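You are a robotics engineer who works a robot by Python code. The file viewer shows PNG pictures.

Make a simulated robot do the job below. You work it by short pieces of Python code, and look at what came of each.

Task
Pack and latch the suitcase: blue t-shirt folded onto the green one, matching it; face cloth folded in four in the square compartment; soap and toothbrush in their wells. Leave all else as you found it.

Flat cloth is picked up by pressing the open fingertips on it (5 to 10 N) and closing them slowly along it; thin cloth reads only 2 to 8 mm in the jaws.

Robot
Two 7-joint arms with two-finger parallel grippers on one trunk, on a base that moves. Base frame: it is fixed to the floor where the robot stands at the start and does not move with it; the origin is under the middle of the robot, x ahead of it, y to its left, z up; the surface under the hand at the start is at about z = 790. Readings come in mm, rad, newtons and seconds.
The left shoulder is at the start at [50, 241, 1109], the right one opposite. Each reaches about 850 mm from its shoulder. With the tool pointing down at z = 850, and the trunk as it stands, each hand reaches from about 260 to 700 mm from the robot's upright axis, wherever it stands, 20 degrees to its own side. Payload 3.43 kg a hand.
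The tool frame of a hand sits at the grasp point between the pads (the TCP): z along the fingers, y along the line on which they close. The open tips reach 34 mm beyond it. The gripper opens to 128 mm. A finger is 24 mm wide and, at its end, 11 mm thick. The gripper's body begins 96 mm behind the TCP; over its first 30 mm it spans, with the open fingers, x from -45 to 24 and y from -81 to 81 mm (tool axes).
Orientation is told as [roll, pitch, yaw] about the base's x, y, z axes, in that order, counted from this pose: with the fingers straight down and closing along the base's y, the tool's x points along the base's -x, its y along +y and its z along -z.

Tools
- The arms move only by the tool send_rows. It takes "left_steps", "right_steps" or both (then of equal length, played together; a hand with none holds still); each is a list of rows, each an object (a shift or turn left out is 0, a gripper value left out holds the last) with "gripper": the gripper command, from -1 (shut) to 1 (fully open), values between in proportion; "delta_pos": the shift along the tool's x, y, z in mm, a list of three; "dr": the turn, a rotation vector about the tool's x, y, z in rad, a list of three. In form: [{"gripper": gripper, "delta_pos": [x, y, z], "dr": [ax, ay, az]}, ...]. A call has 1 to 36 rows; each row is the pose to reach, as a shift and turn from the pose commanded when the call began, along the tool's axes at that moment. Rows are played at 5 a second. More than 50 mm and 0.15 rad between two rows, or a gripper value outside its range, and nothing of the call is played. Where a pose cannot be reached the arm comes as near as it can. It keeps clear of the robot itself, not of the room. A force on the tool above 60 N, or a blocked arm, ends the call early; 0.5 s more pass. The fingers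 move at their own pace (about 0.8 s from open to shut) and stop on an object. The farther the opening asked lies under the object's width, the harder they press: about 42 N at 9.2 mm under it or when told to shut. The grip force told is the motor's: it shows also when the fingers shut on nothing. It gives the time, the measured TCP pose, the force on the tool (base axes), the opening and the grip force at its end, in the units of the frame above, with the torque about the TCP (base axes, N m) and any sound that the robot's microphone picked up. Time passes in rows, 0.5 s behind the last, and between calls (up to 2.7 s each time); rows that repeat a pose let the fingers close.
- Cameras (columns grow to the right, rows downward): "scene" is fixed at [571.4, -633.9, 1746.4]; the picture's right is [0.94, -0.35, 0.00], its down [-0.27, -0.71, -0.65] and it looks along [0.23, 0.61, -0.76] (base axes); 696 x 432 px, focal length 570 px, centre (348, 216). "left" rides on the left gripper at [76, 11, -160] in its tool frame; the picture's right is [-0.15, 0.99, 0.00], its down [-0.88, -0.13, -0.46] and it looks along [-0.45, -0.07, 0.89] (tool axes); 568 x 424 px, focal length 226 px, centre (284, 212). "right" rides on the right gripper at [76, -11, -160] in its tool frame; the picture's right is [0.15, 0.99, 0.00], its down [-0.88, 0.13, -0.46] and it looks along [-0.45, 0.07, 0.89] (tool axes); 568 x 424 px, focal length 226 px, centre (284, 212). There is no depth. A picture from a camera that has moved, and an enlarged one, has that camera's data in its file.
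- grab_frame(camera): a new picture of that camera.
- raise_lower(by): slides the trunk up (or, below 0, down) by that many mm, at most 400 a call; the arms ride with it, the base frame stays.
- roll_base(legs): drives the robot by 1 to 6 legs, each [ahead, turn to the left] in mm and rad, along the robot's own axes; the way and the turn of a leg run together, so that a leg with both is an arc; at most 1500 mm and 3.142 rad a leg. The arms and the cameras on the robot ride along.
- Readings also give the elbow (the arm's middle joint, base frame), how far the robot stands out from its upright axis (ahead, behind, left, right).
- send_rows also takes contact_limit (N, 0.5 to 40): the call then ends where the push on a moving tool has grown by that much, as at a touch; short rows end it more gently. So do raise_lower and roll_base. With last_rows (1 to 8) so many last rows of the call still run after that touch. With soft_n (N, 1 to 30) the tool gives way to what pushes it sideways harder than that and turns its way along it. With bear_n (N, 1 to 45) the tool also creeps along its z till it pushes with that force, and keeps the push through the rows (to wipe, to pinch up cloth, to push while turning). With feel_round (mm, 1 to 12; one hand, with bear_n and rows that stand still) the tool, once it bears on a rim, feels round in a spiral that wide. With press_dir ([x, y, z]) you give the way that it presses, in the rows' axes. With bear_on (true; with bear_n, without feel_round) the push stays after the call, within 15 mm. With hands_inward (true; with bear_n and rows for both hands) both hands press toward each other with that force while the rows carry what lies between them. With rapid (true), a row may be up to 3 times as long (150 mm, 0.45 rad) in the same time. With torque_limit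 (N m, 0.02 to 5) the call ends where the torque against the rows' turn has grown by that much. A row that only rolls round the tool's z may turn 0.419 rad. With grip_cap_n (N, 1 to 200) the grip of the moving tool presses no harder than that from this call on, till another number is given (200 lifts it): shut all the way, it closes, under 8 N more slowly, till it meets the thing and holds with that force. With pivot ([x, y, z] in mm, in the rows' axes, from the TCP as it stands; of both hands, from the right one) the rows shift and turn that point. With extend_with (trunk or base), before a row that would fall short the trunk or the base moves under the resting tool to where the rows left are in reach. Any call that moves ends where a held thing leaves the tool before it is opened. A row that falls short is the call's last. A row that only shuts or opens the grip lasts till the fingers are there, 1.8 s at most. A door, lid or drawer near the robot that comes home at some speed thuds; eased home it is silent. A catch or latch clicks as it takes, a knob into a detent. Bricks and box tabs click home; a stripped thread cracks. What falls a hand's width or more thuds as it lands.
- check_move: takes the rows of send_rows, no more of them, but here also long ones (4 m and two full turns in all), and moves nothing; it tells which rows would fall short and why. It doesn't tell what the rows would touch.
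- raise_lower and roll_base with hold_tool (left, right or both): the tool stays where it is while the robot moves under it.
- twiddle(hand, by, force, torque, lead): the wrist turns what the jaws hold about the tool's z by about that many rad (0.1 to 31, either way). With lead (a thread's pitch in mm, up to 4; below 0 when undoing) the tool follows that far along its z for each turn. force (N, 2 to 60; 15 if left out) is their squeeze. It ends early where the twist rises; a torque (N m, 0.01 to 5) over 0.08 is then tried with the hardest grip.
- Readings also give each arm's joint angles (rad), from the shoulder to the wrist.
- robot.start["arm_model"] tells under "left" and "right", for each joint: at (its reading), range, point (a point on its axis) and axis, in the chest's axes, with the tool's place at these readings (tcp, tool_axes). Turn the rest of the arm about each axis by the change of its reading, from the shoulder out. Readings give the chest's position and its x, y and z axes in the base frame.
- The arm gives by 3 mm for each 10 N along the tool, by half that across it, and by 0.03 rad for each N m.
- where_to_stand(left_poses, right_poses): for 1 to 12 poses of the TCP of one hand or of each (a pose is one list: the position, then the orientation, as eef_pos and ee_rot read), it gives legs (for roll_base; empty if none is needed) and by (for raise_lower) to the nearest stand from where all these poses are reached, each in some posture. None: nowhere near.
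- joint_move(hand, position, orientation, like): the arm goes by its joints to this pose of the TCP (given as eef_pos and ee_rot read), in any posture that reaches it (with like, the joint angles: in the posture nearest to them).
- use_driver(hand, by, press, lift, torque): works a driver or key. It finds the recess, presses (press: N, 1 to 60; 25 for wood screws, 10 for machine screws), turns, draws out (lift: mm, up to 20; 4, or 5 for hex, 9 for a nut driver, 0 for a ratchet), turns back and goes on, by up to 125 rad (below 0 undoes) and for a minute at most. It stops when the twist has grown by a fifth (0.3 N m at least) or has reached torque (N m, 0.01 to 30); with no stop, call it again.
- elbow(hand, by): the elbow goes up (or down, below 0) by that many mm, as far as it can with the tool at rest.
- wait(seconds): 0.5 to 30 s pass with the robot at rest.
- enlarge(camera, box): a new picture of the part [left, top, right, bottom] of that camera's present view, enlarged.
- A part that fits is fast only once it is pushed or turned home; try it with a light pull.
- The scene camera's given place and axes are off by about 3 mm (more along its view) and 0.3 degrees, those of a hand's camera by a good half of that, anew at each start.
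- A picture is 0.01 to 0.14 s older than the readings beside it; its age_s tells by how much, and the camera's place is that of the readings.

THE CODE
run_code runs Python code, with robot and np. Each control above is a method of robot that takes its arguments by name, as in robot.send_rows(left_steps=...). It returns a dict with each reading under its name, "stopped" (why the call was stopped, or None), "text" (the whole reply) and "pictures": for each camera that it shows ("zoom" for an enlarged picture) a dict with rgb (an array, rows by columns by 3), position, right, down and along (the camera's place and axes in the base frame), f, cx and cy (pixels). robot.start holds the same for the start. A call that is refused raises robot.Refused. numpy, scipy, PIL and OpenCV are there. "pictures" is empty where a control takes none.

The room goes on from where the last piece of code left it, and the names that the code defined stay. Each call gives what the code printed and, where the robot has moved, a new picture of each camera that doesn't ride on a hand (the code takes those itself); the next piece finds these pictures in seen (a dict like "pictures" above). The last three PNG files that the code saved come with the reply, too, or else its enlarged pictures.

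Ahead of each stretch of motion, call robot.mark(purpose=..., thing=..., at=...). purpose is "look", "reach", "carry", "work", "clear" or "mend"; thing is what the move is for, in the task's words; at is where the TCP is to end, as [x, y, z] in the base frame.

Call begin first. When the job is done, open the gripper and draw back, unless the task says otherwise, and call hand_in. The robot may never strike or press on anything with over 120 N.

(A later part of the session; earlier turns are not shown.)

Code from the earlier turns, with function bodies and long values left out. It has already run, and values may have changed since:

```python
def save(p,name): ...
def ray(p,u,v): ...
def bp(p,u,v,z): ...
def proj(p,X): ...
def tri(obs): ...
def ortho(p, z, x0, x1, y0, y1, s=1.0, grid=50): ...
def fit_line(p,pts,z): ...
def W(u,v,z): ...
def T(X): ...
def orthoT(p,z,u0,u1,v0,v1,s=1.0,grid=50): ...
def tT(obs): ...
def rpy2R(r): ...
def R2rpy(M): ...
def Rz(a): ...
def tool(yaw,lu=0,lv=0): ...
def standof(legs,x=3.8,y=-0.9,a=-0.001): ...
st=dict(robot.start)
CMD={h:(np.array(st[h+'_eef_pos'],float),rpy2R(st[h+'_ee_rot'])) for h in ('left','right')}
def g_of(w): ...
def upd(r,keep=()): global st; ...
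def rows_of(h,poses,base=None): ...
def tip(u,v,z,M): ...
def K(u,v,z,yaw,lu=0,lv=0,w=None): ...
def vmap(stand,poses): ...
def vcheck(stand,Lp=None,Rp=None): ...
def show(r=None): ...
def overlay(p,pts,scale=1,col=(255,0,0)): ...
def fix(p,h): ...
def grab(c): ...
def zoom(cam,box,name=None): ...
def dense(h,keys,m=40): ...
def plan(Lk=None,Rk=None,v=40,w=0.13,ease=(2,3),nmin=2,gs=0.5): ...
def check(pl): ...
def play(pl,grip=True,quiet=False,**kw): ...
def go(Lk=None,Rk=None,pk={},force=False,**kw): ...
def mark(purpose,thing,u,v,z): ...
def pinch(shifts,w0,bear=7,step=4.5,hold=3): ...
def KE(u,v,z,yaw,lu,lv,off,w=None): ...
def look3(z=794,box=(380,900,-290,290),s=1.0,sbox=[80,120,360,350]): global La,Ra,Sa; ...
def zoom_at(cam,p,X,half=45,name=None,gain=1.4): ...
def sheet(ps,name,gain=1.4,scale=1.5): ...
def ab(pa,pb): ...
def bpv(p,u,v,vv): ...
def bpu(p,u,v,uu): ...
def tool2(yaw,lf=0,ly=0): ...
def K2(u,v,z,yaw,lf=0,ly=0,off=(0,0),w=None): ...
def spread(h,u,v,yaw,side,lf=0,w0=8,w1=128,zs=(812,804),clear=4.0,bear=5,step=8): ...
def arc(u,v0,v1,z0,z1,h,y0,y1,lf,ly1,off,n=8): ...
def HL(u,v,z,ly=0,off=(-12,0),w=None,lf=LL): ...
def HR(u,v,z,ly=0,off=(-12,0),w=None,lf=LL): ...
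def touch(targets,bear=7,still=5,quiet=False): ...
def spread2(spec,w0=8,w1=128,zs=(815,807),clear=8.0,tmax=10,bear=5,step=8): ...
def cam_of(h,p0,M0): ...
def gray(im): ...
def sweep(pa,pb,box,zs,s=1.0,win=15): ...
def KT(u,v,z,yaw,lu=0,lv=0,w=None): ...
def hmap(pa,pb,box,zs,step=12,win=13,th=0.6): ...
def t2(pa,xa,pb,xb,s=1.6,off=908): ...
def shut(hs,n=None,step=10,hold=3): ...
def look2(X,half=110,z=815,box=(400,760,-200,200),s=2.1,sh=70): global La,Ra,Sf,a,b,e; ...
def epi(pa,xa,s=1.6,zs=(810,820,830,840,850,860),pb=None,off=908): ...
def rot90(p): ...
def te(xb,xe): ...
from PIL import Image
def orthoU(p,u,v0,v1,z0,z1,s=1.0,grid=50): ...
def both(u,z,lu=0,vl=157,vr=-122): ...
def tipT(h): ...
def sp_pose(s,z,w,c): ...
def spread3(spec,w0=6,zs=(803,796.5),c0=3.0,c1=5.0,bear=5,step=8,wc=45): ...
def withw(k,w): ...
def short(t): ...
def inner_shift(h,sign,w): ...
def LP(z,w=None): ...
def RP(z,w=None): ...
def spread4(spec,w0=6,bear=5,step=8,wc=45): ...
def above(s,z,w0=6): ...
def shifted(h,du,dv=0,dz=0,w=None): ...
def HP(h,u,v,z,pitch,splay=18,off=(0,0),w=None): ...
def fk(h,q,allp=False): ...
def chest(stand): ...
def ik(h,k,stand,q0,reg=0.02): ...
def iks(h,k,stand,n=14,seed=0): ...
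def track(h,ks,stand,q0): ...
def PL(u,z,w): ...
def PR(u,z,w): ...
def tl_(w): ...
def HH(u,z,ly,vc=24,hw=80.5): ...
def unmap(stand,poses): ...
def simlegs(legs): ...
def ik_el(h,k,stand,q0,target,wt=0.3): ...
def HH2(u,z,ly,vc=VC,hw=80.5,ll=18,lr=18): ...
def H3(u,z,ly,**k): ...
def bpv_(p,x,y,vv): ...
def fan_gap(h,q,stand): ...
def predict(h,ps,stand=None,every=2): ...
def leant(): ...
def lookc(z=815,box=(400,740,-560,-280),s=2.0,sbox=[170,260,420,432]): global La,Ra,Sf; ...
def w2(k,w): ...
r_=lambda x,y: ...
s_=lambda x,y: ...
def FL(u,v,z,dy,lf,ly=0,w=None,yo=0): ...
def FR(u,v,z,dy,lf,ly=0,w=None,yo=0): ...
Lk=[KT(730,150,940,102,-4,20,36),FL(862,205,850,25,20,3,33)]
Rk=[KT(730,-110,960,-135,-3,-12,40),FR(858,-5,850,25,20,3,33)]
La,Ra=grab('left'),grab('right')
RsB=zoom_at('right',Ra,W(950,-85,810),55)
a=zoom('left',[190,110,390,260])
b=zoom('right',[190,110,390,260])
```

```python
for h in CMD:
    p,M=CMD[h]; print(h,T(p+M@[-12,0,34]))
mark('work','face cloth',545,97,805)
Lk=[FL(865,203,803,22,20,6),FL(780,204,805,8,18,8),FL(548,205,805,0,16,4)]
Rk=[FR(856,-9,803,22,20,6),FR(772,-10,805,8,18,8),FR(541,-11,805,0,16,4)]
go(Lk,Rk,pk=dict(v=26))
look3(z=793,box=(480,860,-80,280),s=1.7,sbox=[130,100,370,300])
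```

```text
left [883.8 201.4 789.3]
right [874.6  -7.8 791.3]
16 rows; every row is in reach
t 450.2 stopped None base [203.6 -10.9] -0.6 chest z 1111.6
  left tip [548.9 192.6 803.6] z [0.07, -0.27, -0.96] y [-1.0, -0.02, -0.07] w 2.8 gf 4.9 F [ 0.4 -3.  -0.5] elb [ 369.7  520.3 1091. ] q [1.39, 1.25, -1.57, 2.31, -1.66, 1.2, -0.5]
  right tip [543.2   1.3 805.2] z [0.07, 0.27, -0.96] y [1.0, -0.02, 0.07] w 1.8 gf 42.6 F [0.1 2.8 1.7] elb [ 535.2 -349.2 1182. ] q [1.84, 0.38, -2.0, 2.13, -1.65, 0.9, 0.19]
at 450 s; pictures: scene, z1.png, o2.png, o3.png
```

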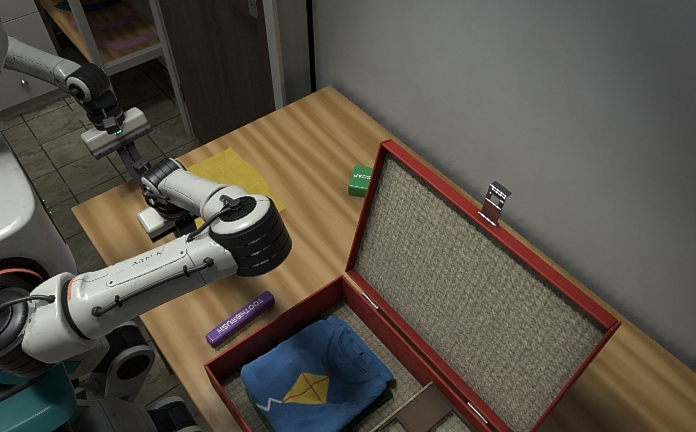

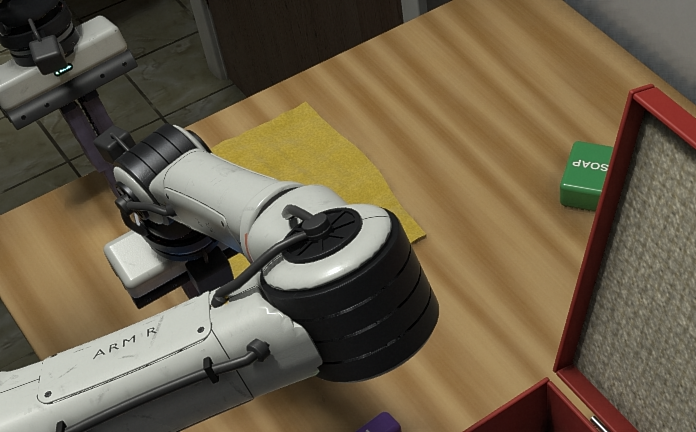

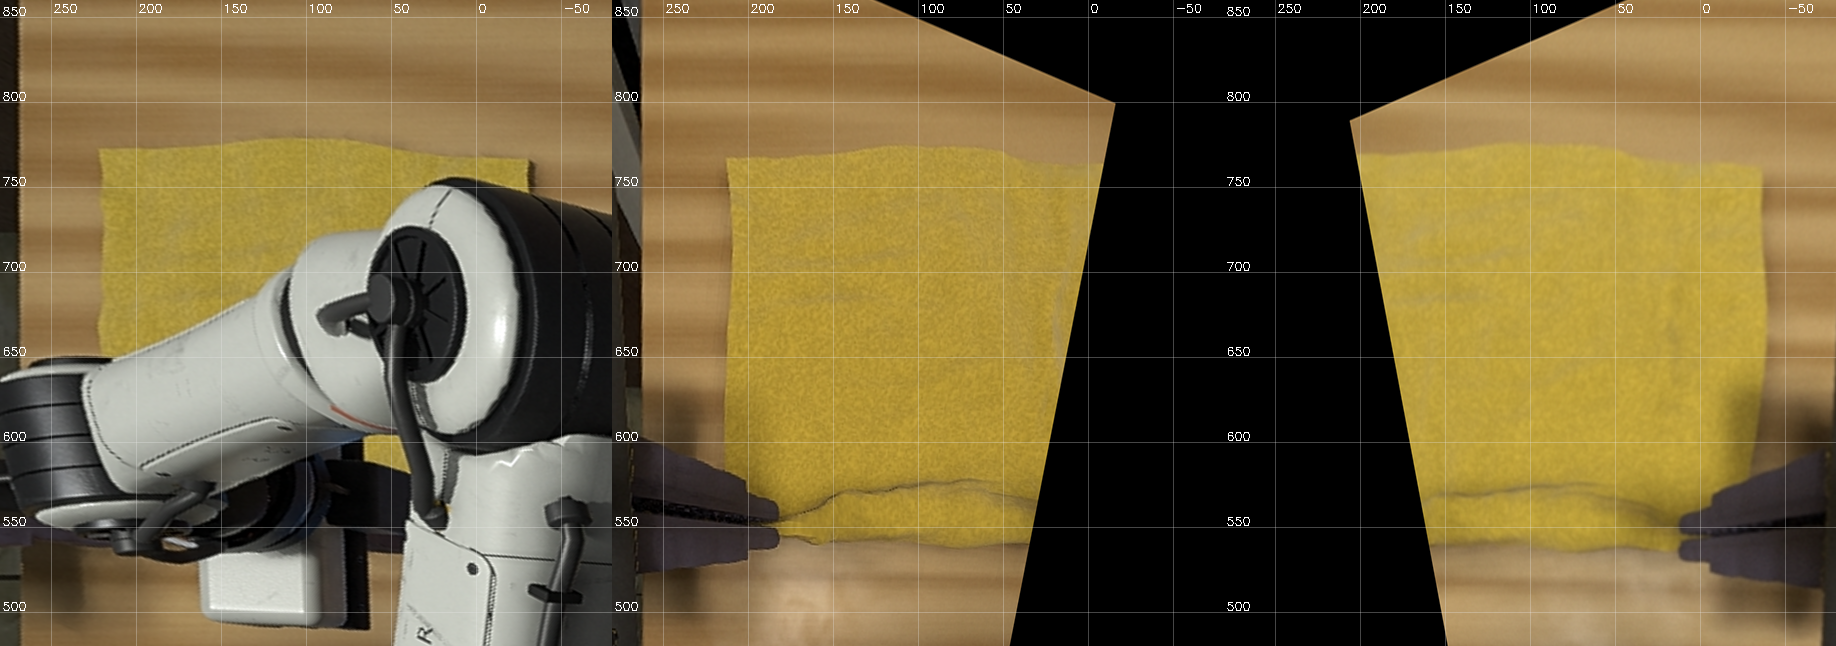

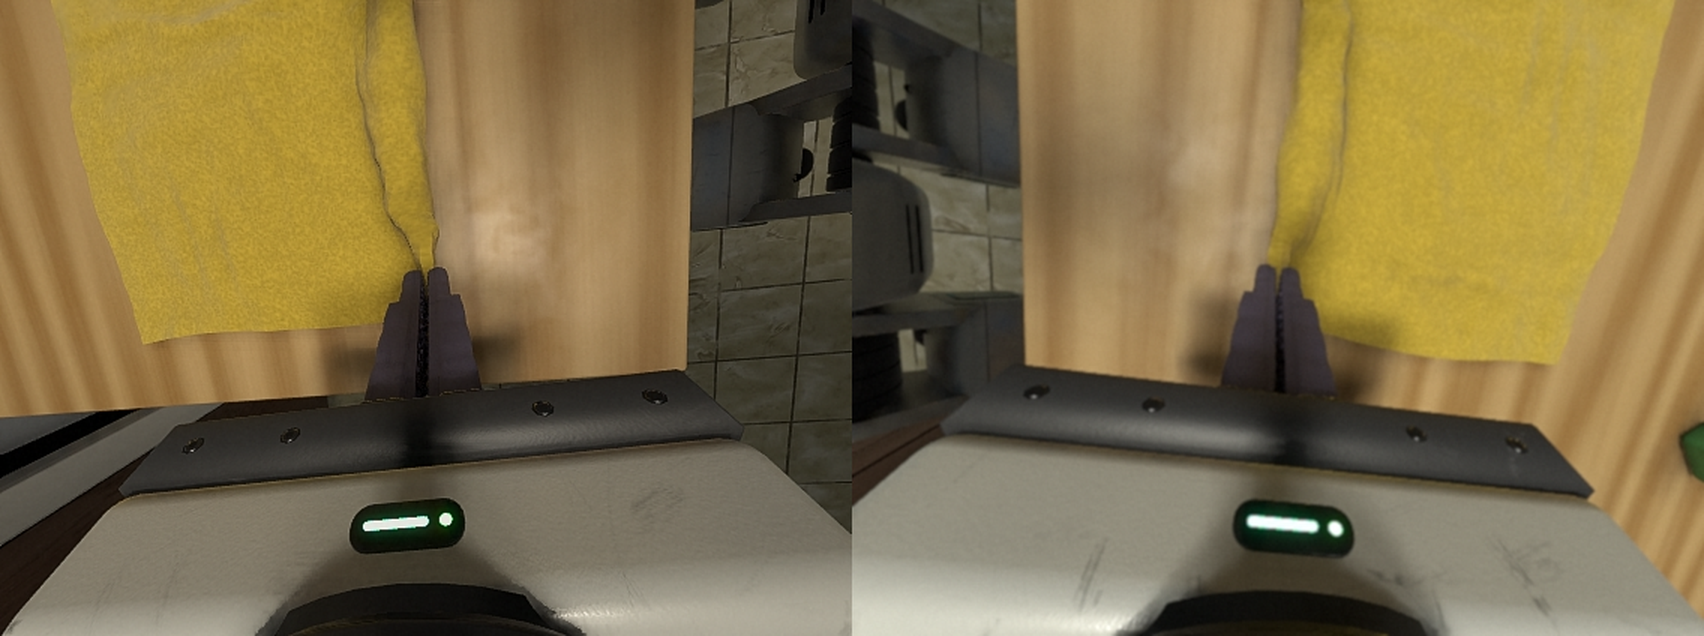

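```python
mark('work','face cloth',740,89,800)
Lk=[];Rk=[]
for a_ in np.linspace(0,np.pi,7)[1:]:
    s_=a_/np.pi; u=645-97*np.cos(a_); z=805+(799-805)*s_+78*np.sin(a_); ly=4-22*s_
    Lk.append(FL(u,203-9*s_,z,0,16,ly)); Rk.append(FR(u-6,-9-8*s_,z,0,16,ly))
go(Lk,Rk,pk=dict(v=24))
look3(z=794,box=(560,860,-80,280),s=1.7,sbox=[170,110,370,270])
```

```text
15 rows; every row is in reach
t 453.7 stopped None base [203.6 -10.9] -0.6 chest z 1112.9
  left tip [741.7 183.9 801.3] z [-0.31, -0.27, -0.91] y [-0.95, 0.08, 0.3] w 2.8 gf 5.1 F [ 1.1 -3.3  0.6] elb [ 539.8  346.3 1078. ] q [1.45, 0.44, -1.54, 0.81, -1.26, 1.67, -1.23]
  right tip [738.   -5.9 798.8] z [-0.31, 0.26, -0.91] y [0.95, 0.08, -0.3] w 1.8 gf 42.3 F [-0.4  0.8  3.5] elb [ 556.5 -210.1 1089. ] q [1.51, -0.07, -1.79, 0.48, -1.01, 1.56, -1.11]
at 454 s; pictures: scene, z1.png, o2.png, o3.png
```

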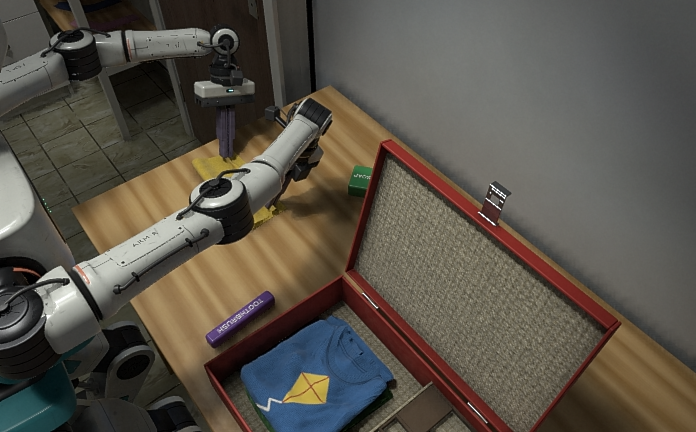

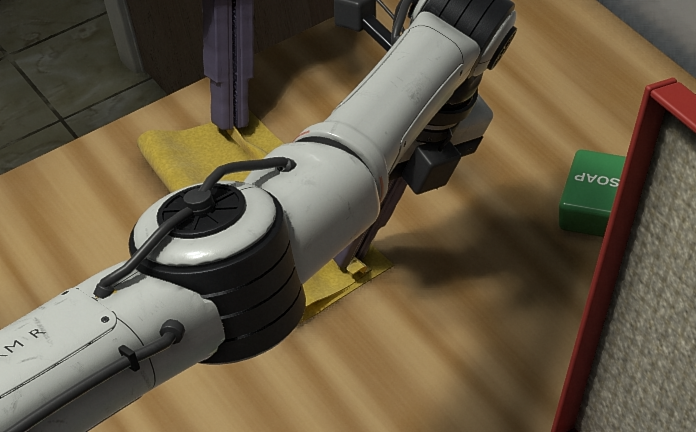

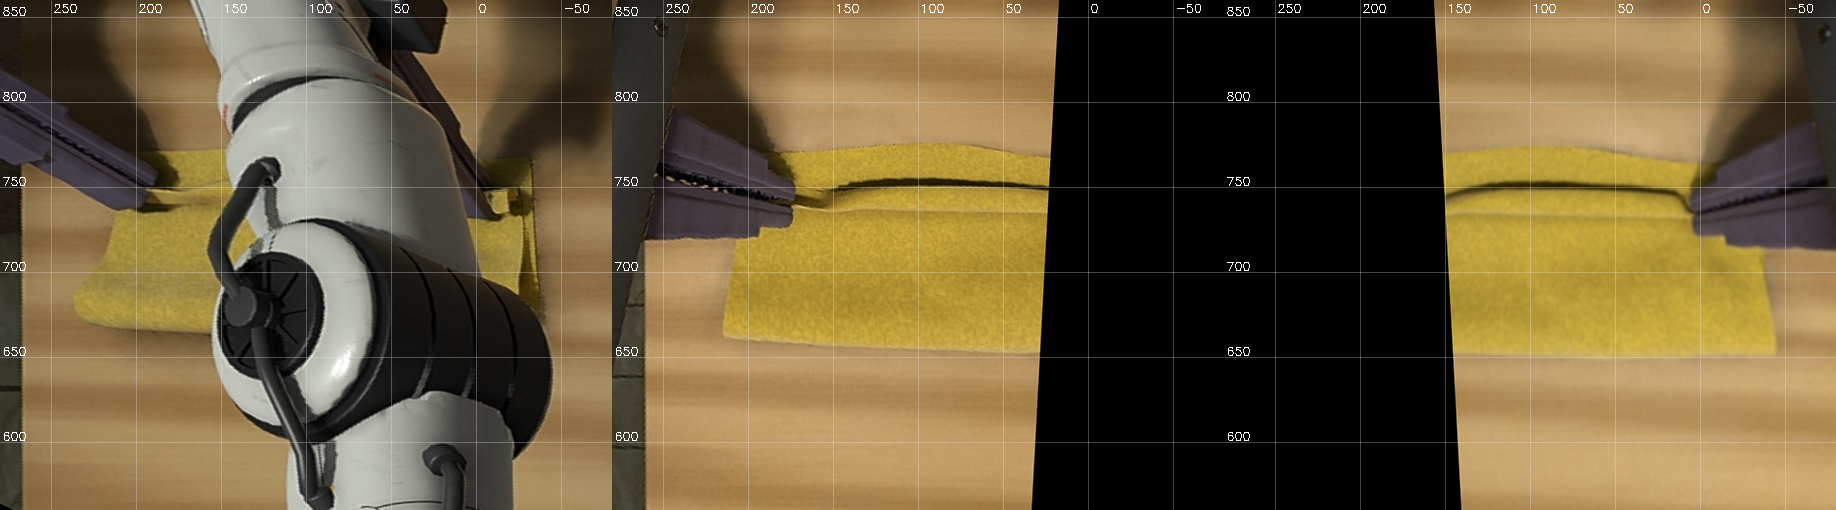

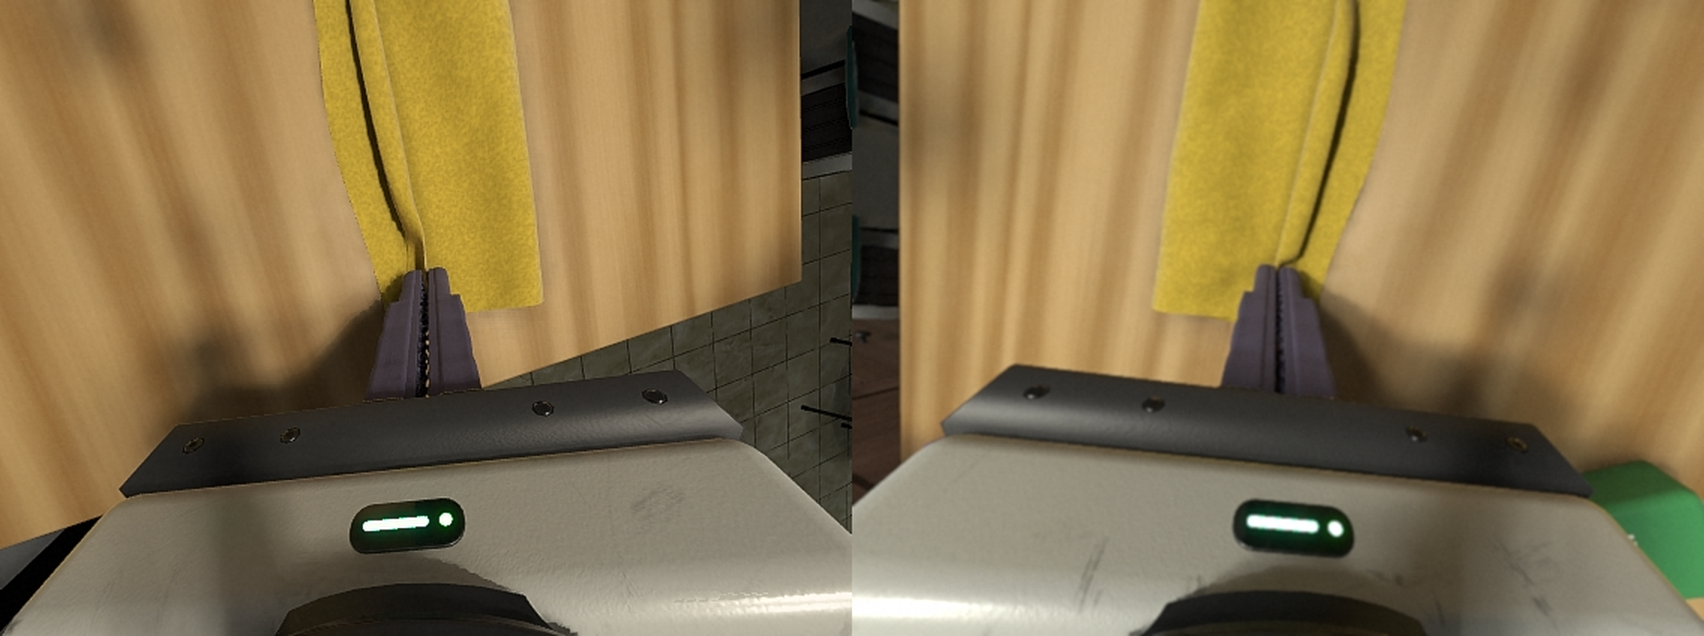

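```python
go([FL(745,193,800,0,16,-18,18)],[FR(740,-16,800,0,16,-18,18)],pk=dict(gs=0.1,ease=(0,0)))
SL=(672,180,90,1,14,98,2.5,3,794); SR=(668,-4,-90,-1,14,98,2.5,3,795)
go([FL(756,200,832,0,16,-16,18),FL(715,196,842,0,15,-4,10),above(SL,824)],[FR(751,-23,832,0,16,-16,18),FR(710,-20,842,0,15,-4,10),above(SR,824)],pk=dict(v=25))
touch({'left':[sp_pose(SL,z,6,2.5) for z in (812,)],'right':[sp_pose(SR,z,6,2.5) for z in (812,)]},bear=5,still=0,quiet=True) if False else None
spread4({'left':SL,'right':SR},bear=5)
look3(z=793,box=(560,860,-80,280),s=1.7,sbox=[170,110,370,270])
```

```text
3 rows; every row is in reach
t 454.6 stopped None base [203.6 -10.9] -0.6 chest z 1112.8
  left tip [744.7 184.7 802.7] z [-0.31, -0.26, -0.91] y [-0.95, 0.08, 0.3] w 17.8 gf 0.1 F [-0.2  1.8  1.4] elb [ 542.8  339.  1079. ] q [1.45, 0.42, -1.54, 0.77, -1.27, 1.69, -1.25]
  right tip [740.   -5.8 802.5] z [-0.31, 0.26, -0.92] y [0.95, 0.09, -0.29] w 17.8 gf 0.0 F [-1.1 -0.9  2.3] elb [ 556.1 -207.9 1091. ] q [1.51, -0.08, -1.79, 0.46, -1.02, 1.57, -1.12]
8 rows; every row is in reach
t 457.0 stopped None base [203.6 -10.9] -0.6 chest z 1112.6
  left tip [686.1 182.8 824.7] z [0.09, -0.24, -0.97] y [-1.0, -0.02, -0.08] w 5.9 gf 0.1 F [1.  1.2 0.2] elb [ 457.4  466.  1096. ] q [1.48, 0.92, -1.54, 1.8, -1.54, 1.3, -0.69]
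  right tip [681.6  -5.1 824.4] z [0.09, 0.24, -0.97] y [1.0, -0.02, 0.09] w 7.3 gf 0.1 F [ 0.2 -0.8  2. ] elb [ 542.6 -332.6 1174. ] q [1.8, 0.32, -1.95, 1.63, -1.36, 1.0, -0.33]
not yet pressing [('left', [-1.6, 2.1, 6.2]), ('right', [-0.1, -0.2, 0.7])]
not yet pressing [('left', [-1.2, 1.8, 5.5]), ('right', [0.0, -0.2, 2.1])]
left pin 672.2 181.0 793.3 [-1.4, 2.0, 5.4]
right pin 667.6 -5.8 796.4 [-0.5, 0.3, 0.8]
t 463.6 stopped None base [203.6 -10.9] -0.6 chest z 1112.7
  left tip [731.2 181.6 794.6] z [0.02, -0.24, -0.97] y [-1.0, -0.01, -0.02] w 98.0 gf 0.8 F [-0.8  2.   5.9] elb [ 490.   430.4 1080. ] q [1.43, 0.76, -1.54, 1.48, -1.49, 1.32, -0.87]
  right tip [726.6  -5.4 795.7] z [0.02, 0.24, -0.97] y [1.0, -0.0, 0.02] w 98.3 gf 0.6 F [-1.2 -0.7  3.6] elb [ 553.9 -306.9 1136. ] q [1.67, 0.24, -1.91, 1.31, -1.27, 1.08, -0.6]
at 464 s; pictures: scene, z1.png, o2.png, o3.png
```

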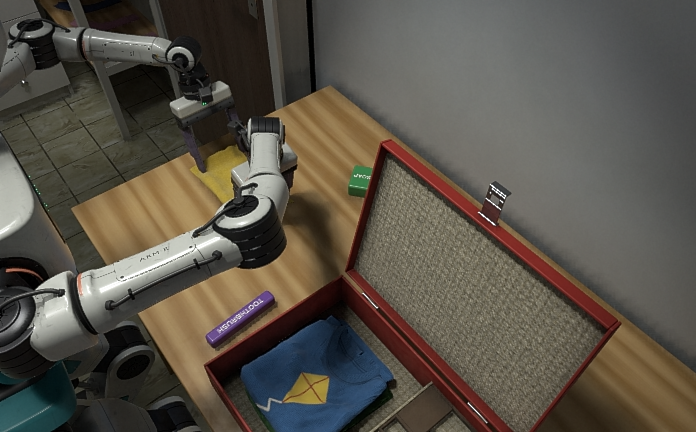

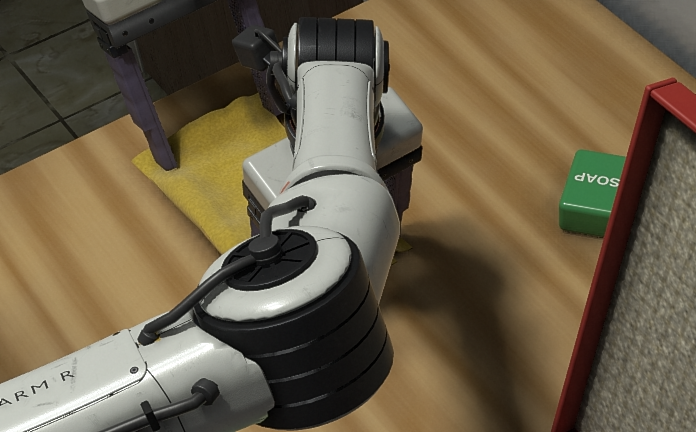

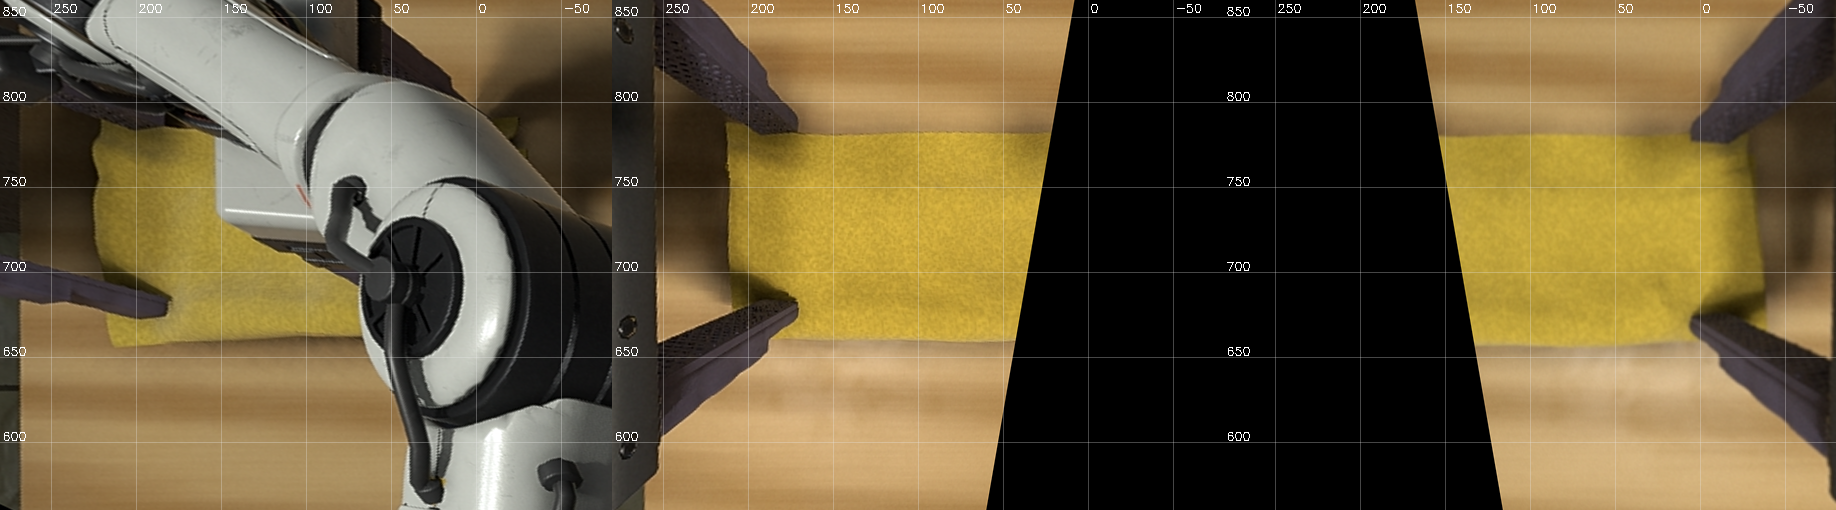

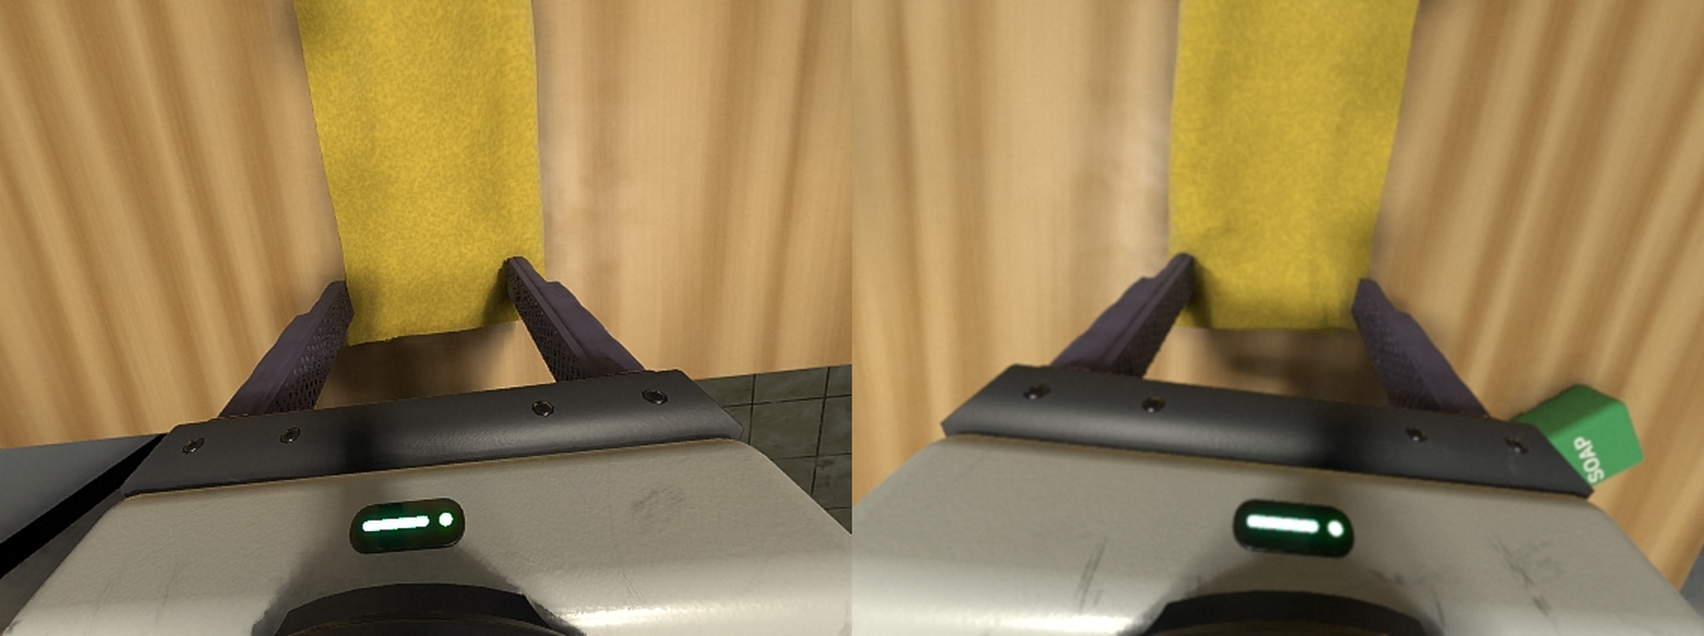

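```python
mark('reach','face cloth',716,-24,791)
Lk=[KT(729,186,835,90,0,14,92),KT(660,230,930,90,0,12,60),KT(600,260,980,90,0,10,40)]
Rk=[KT(724,-10,830,-90,0,-14,92),KT(718,-25,850,-135,0,-6,55),K2(716,-25,835,-180,0,3,(0,0),33)]
go(Lk,Rk)
Ra=grab('right'); b=zoom_at('right',Ra,W(725,-20,792),110); sheet([b],'z1.png',1.2,1.6)
Image.fromarray(orthoT(b,793,640,810,-80,80,4,25)).save('o2.png')
Sf=zoom('scene',[170,110,370,270],'z2.png')
```

```text
16 rows; every row is in reach
t 467.4 stopped None base [203.6 -10.9] -0.6 chest z 1112.8
  left tip [599.5 260.2 976.4] z [0.01, -0.17, -0.98] y [-1.0, 0.0, -0.01] w 40.9 gf 0.1 F [1.2 0.7 0.1] elb [ 396.7  506.4 1141. ] q [1.74, 1.15, -1.34, 1.95, -1.24, 1.76, -0.69]
  right tip [717.1 -24.3 833.4] z [0.01, 0.05, -1.0] y [0.0, -1.0, -0.05] w 32.2 gf 0.0 F [-0.7 -0.1  1.6] elb [ 547.7 -270.3 1196. ] q [1.87, 0.12, -2.08, 1.29, -1.11, 1.18, 1.0]
at 467 s; pictures: scene, z1.png, o2.png, z2.png
```

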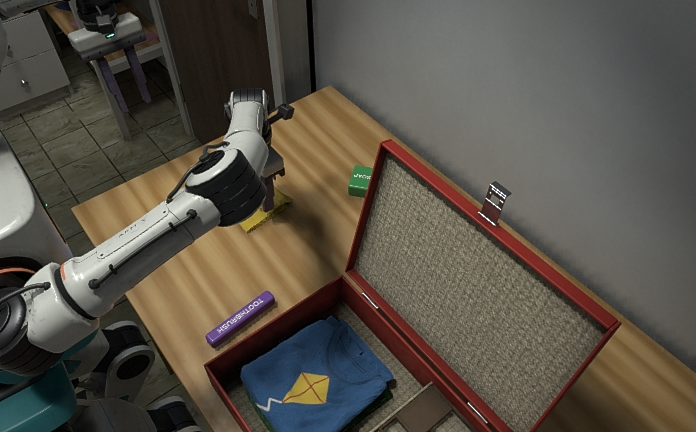

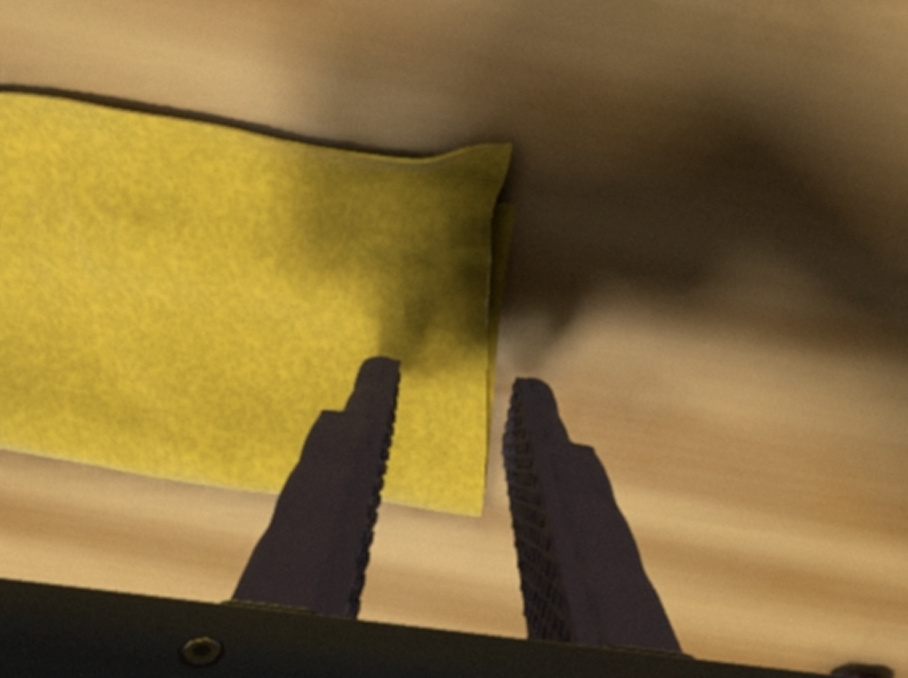

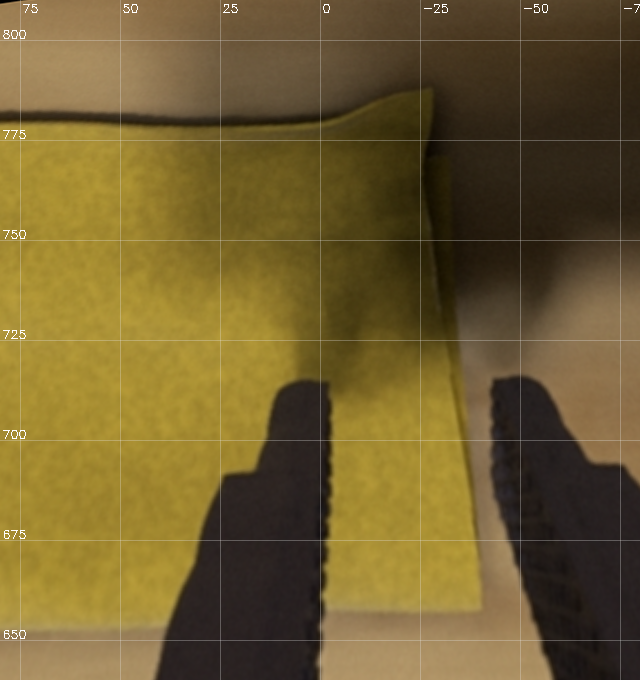

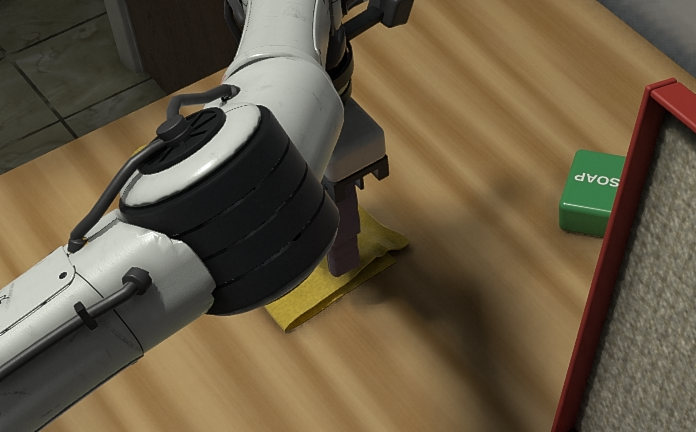

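```python
show()
```

```text
t 467.4 stopped None base [203.6 -10.9] -0.6 chest z 1112.8
  left tip [599.5 260.2 976.4] z [0.01, -0.17, -0.98] y [-1.0, 0.0, -0.01] w 40.9 gf 0.1 F [1.2 0.7 0.1] elb [ 396.7  506.4 1141. ] q [1.74, 1.15, -1.34, 1.95, -1.24, 1.76, -0.69]
  right tip [717.1 -24.3 833.4] z [0.01, 0.05, -1.0] y [0.0, -1.0, -0.05] w 32.2 gf 0.0 F [-0.7 -0.1  1.6] elb [ 547.7 -270.3 1196. ] q [1.87, 0.12, -2.08, 1.29, -1.11, 1.18, 1.0]
at 467 s; pictures: none, as the robot has not moved
```

```python
look3(z=793,box=(600,860,-200,260),s=1.5)
```

```text
at 467 s; pictures: z1.png, o3.png
```

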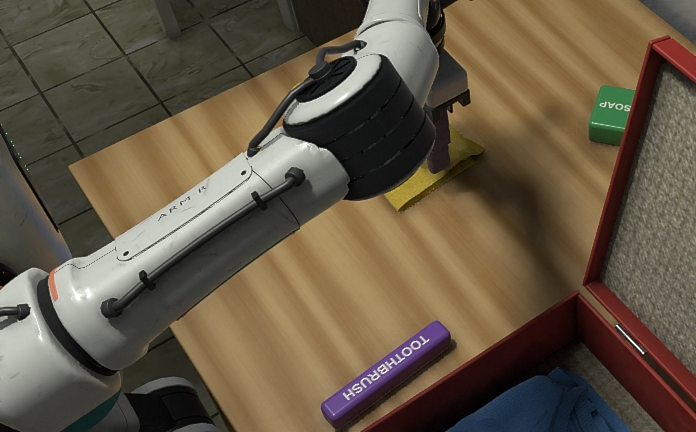

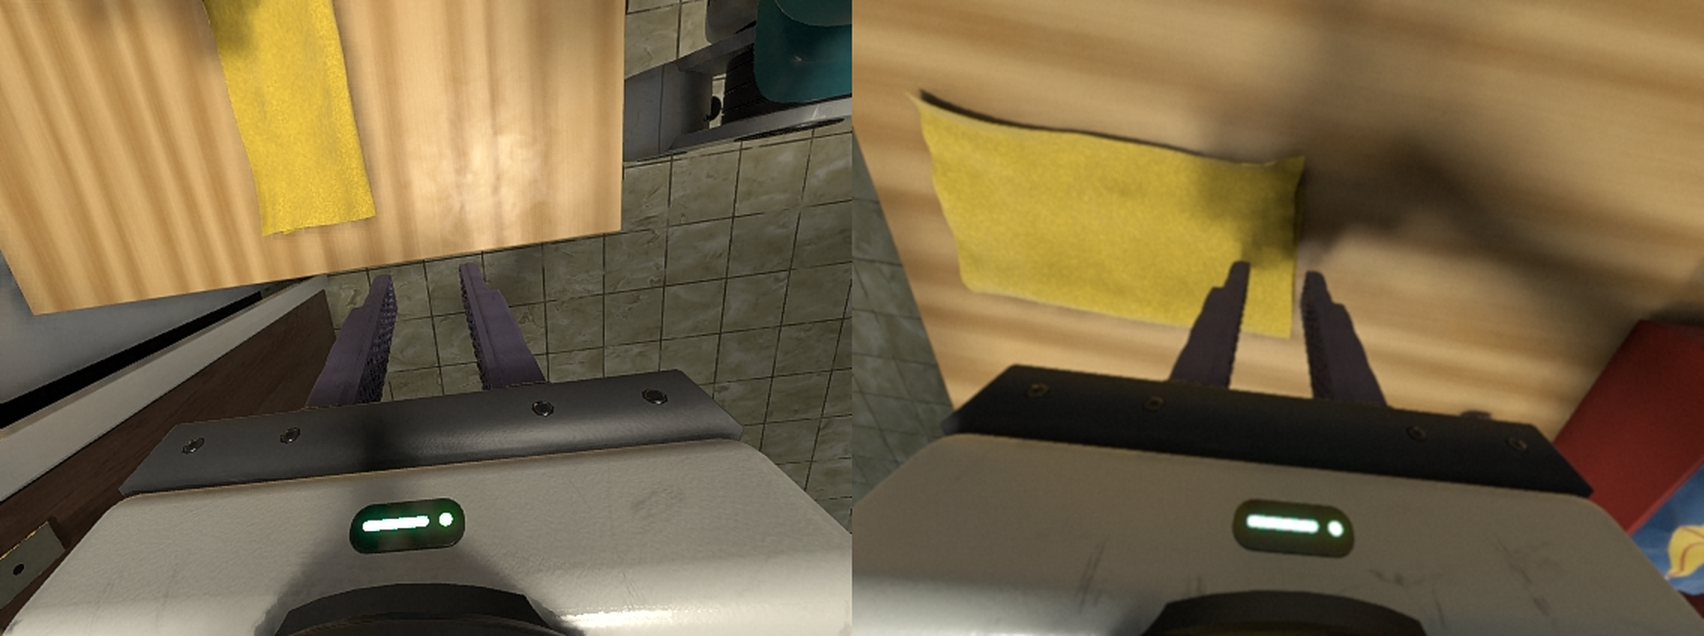

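View /workdir/runs/start0/o2.png

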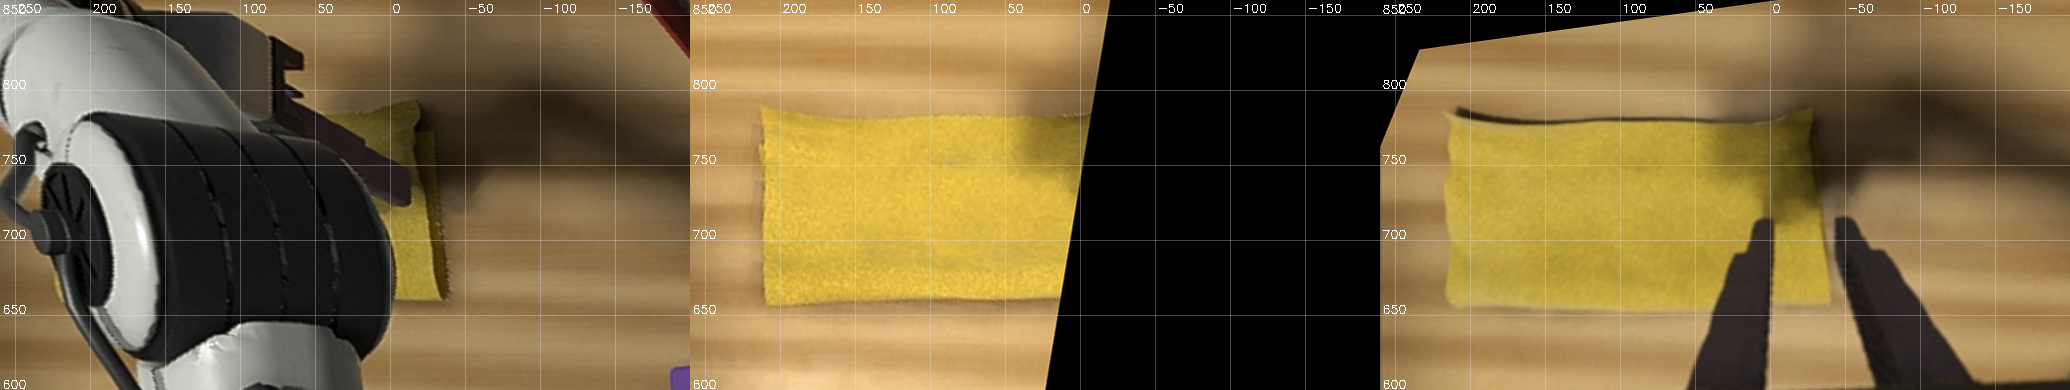

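```python
mark('reach','face cloth',716,-23,824)
go(None,[K2(716,-23,800,-180,0,3)],pk=dict(v=25,ease=(1,1)))
touch({'right':[K2(716,-23,794,-180,0,3),K2(716,-23,790.5,-180,0,3)]},bear=7,still=4)
```

```text
3 rows; every row is in reach
t 468.5 stopped None base [203.6 -10.9] -0.6 chest z 1112.8
  left tip [599.6 260.1 976.3] z [0.01, -0.17, -0.98] y [-1.0, 0.0, -0.01] w 40.9 gf 0.1 F [1.1 0.6 0.1] elb [ 396.7  506.4 1141. ] q [1.74, 1.15, -1.34, 1.95, -1.24, 1.76, -0.69]
  right tip [717.  -22.1 798.7] z [0.01, 0.05, -1.0] y [0.0, -1.0, -0.05] w 32.2 gf 0.0 F [0.1 0.4 0.4] elb [ 552.7 -264.6 1177. ] q [1.81, 0.1, -2.11, 1.27, -1.14, 1.13, 1.01]
t 469.8 stopped None base [203.6 -10.9] -0.6 chest z 1112.8
  left tip [599.1 260.2 976.4] z [0.01, -0.17, -0.98] y [-1.0, 0.0, -0.01] w 40.9 gf 0.0 F [ 1.2  0.2 -0.9] elb [ 396.7  506.4 1141. ] q [1.74, 1.15, -1.34, 1.95, -1.24, 1.76, -0.69]
  right tip [717.2 -22.  792.2] z [0.01, 0.05, -1.0] y [0.0, -1.0, -0.05] w 32.2 gf 0.2 F [-1.3 -0.9  6.6] elb [ 554.3 -263.  1172. ] q [1.8, 0.09, -2.11, 1.26, -1.15, 1.12, 1.01]
  > left_mean force: [1.06, 0.75, -0.76]
  > right_mean force: [-0.94, -1.22, 8.62]
at 470 s; pictures: scene
```

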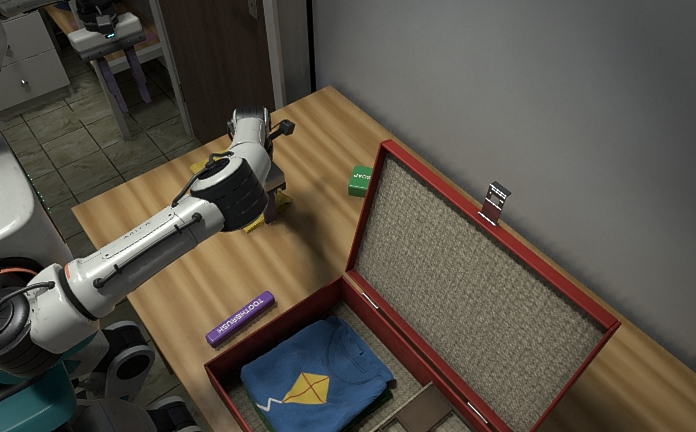

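```python
mark('work','face cloth',716,-8,824)
pinch({'right':inner_shift('right',-1,32)},32)
Rz=zoom_at('right',grab('right'),W(716,-10,800),70) if False else None
look3(z=793,box=(600,860,-200,260),s=1.5)
```

```text
t 472.4 stopped None base [203.6 -10.9] -0.6 chest z 1112.8
  left tip [599.3 260.1 976.6] z [0.01, -0.17, -0.98] y [-1.0, 0.0, -0.01] w 40.9 gf 0.1 F [ 1.6  1.3 -0.1] elb [ 396.7  506.4 1141. ] q [1.74, 1.15, -1.34, 1.95, -1.24, 1.76, -0.69]
  right tip [717.7  -8.4 792.4] z [0.01, 0.05, -1.0] y [-0.0, -1.0, -0.05] w 1.8 gf 42.1 F [-0.9 -0.5  5.4] elb [ 554.8 -251.6 1169. ] q [1.79, 0.06, -2.1, 1.23, -1.14, 1.13, 1.02]
  > left_mean force: [1.07, 1.59, -0.17]
  > right_mean force: [-0.54, -0.45, 5.86]
at 473 s; pictures: scene, z1.png, o3.png
```

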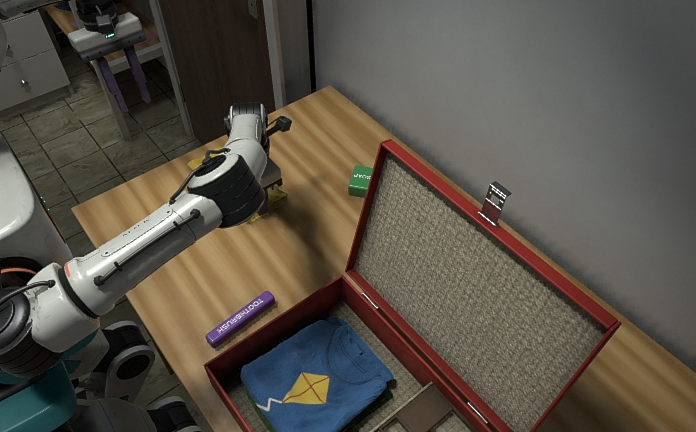

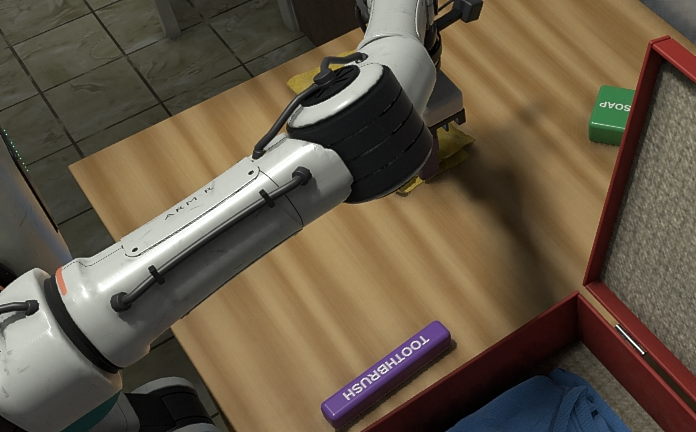

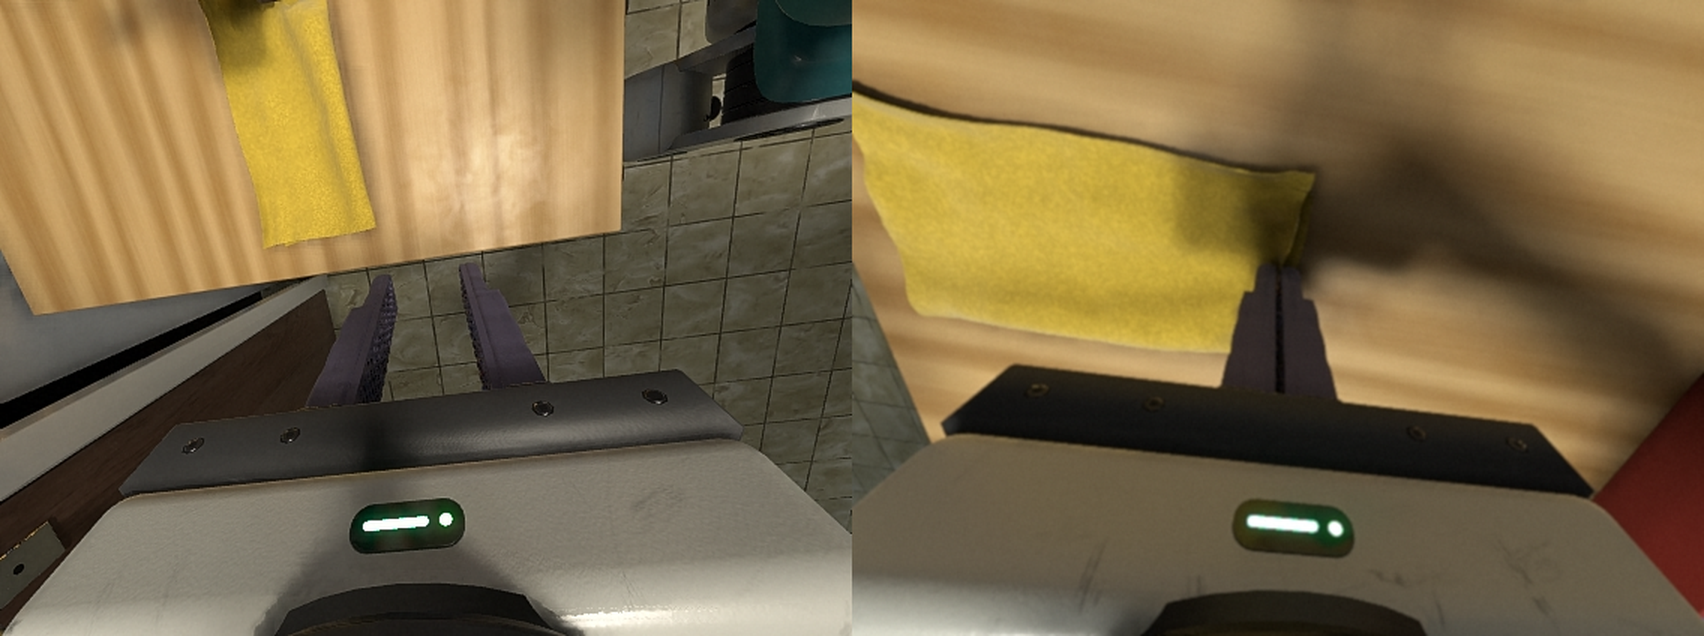

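```python
a=zoom('right',[230,90,350,210],'a.png')
b=zoom('scene',[230,180,310,245],'b.png')
c=zoom('left',[120,0,260,60],'c.png')
sheet([a,b,c],'s.png',1.6,1.0)
```

```text
at 473 s; pictures: b.png, c.png, s.png
```

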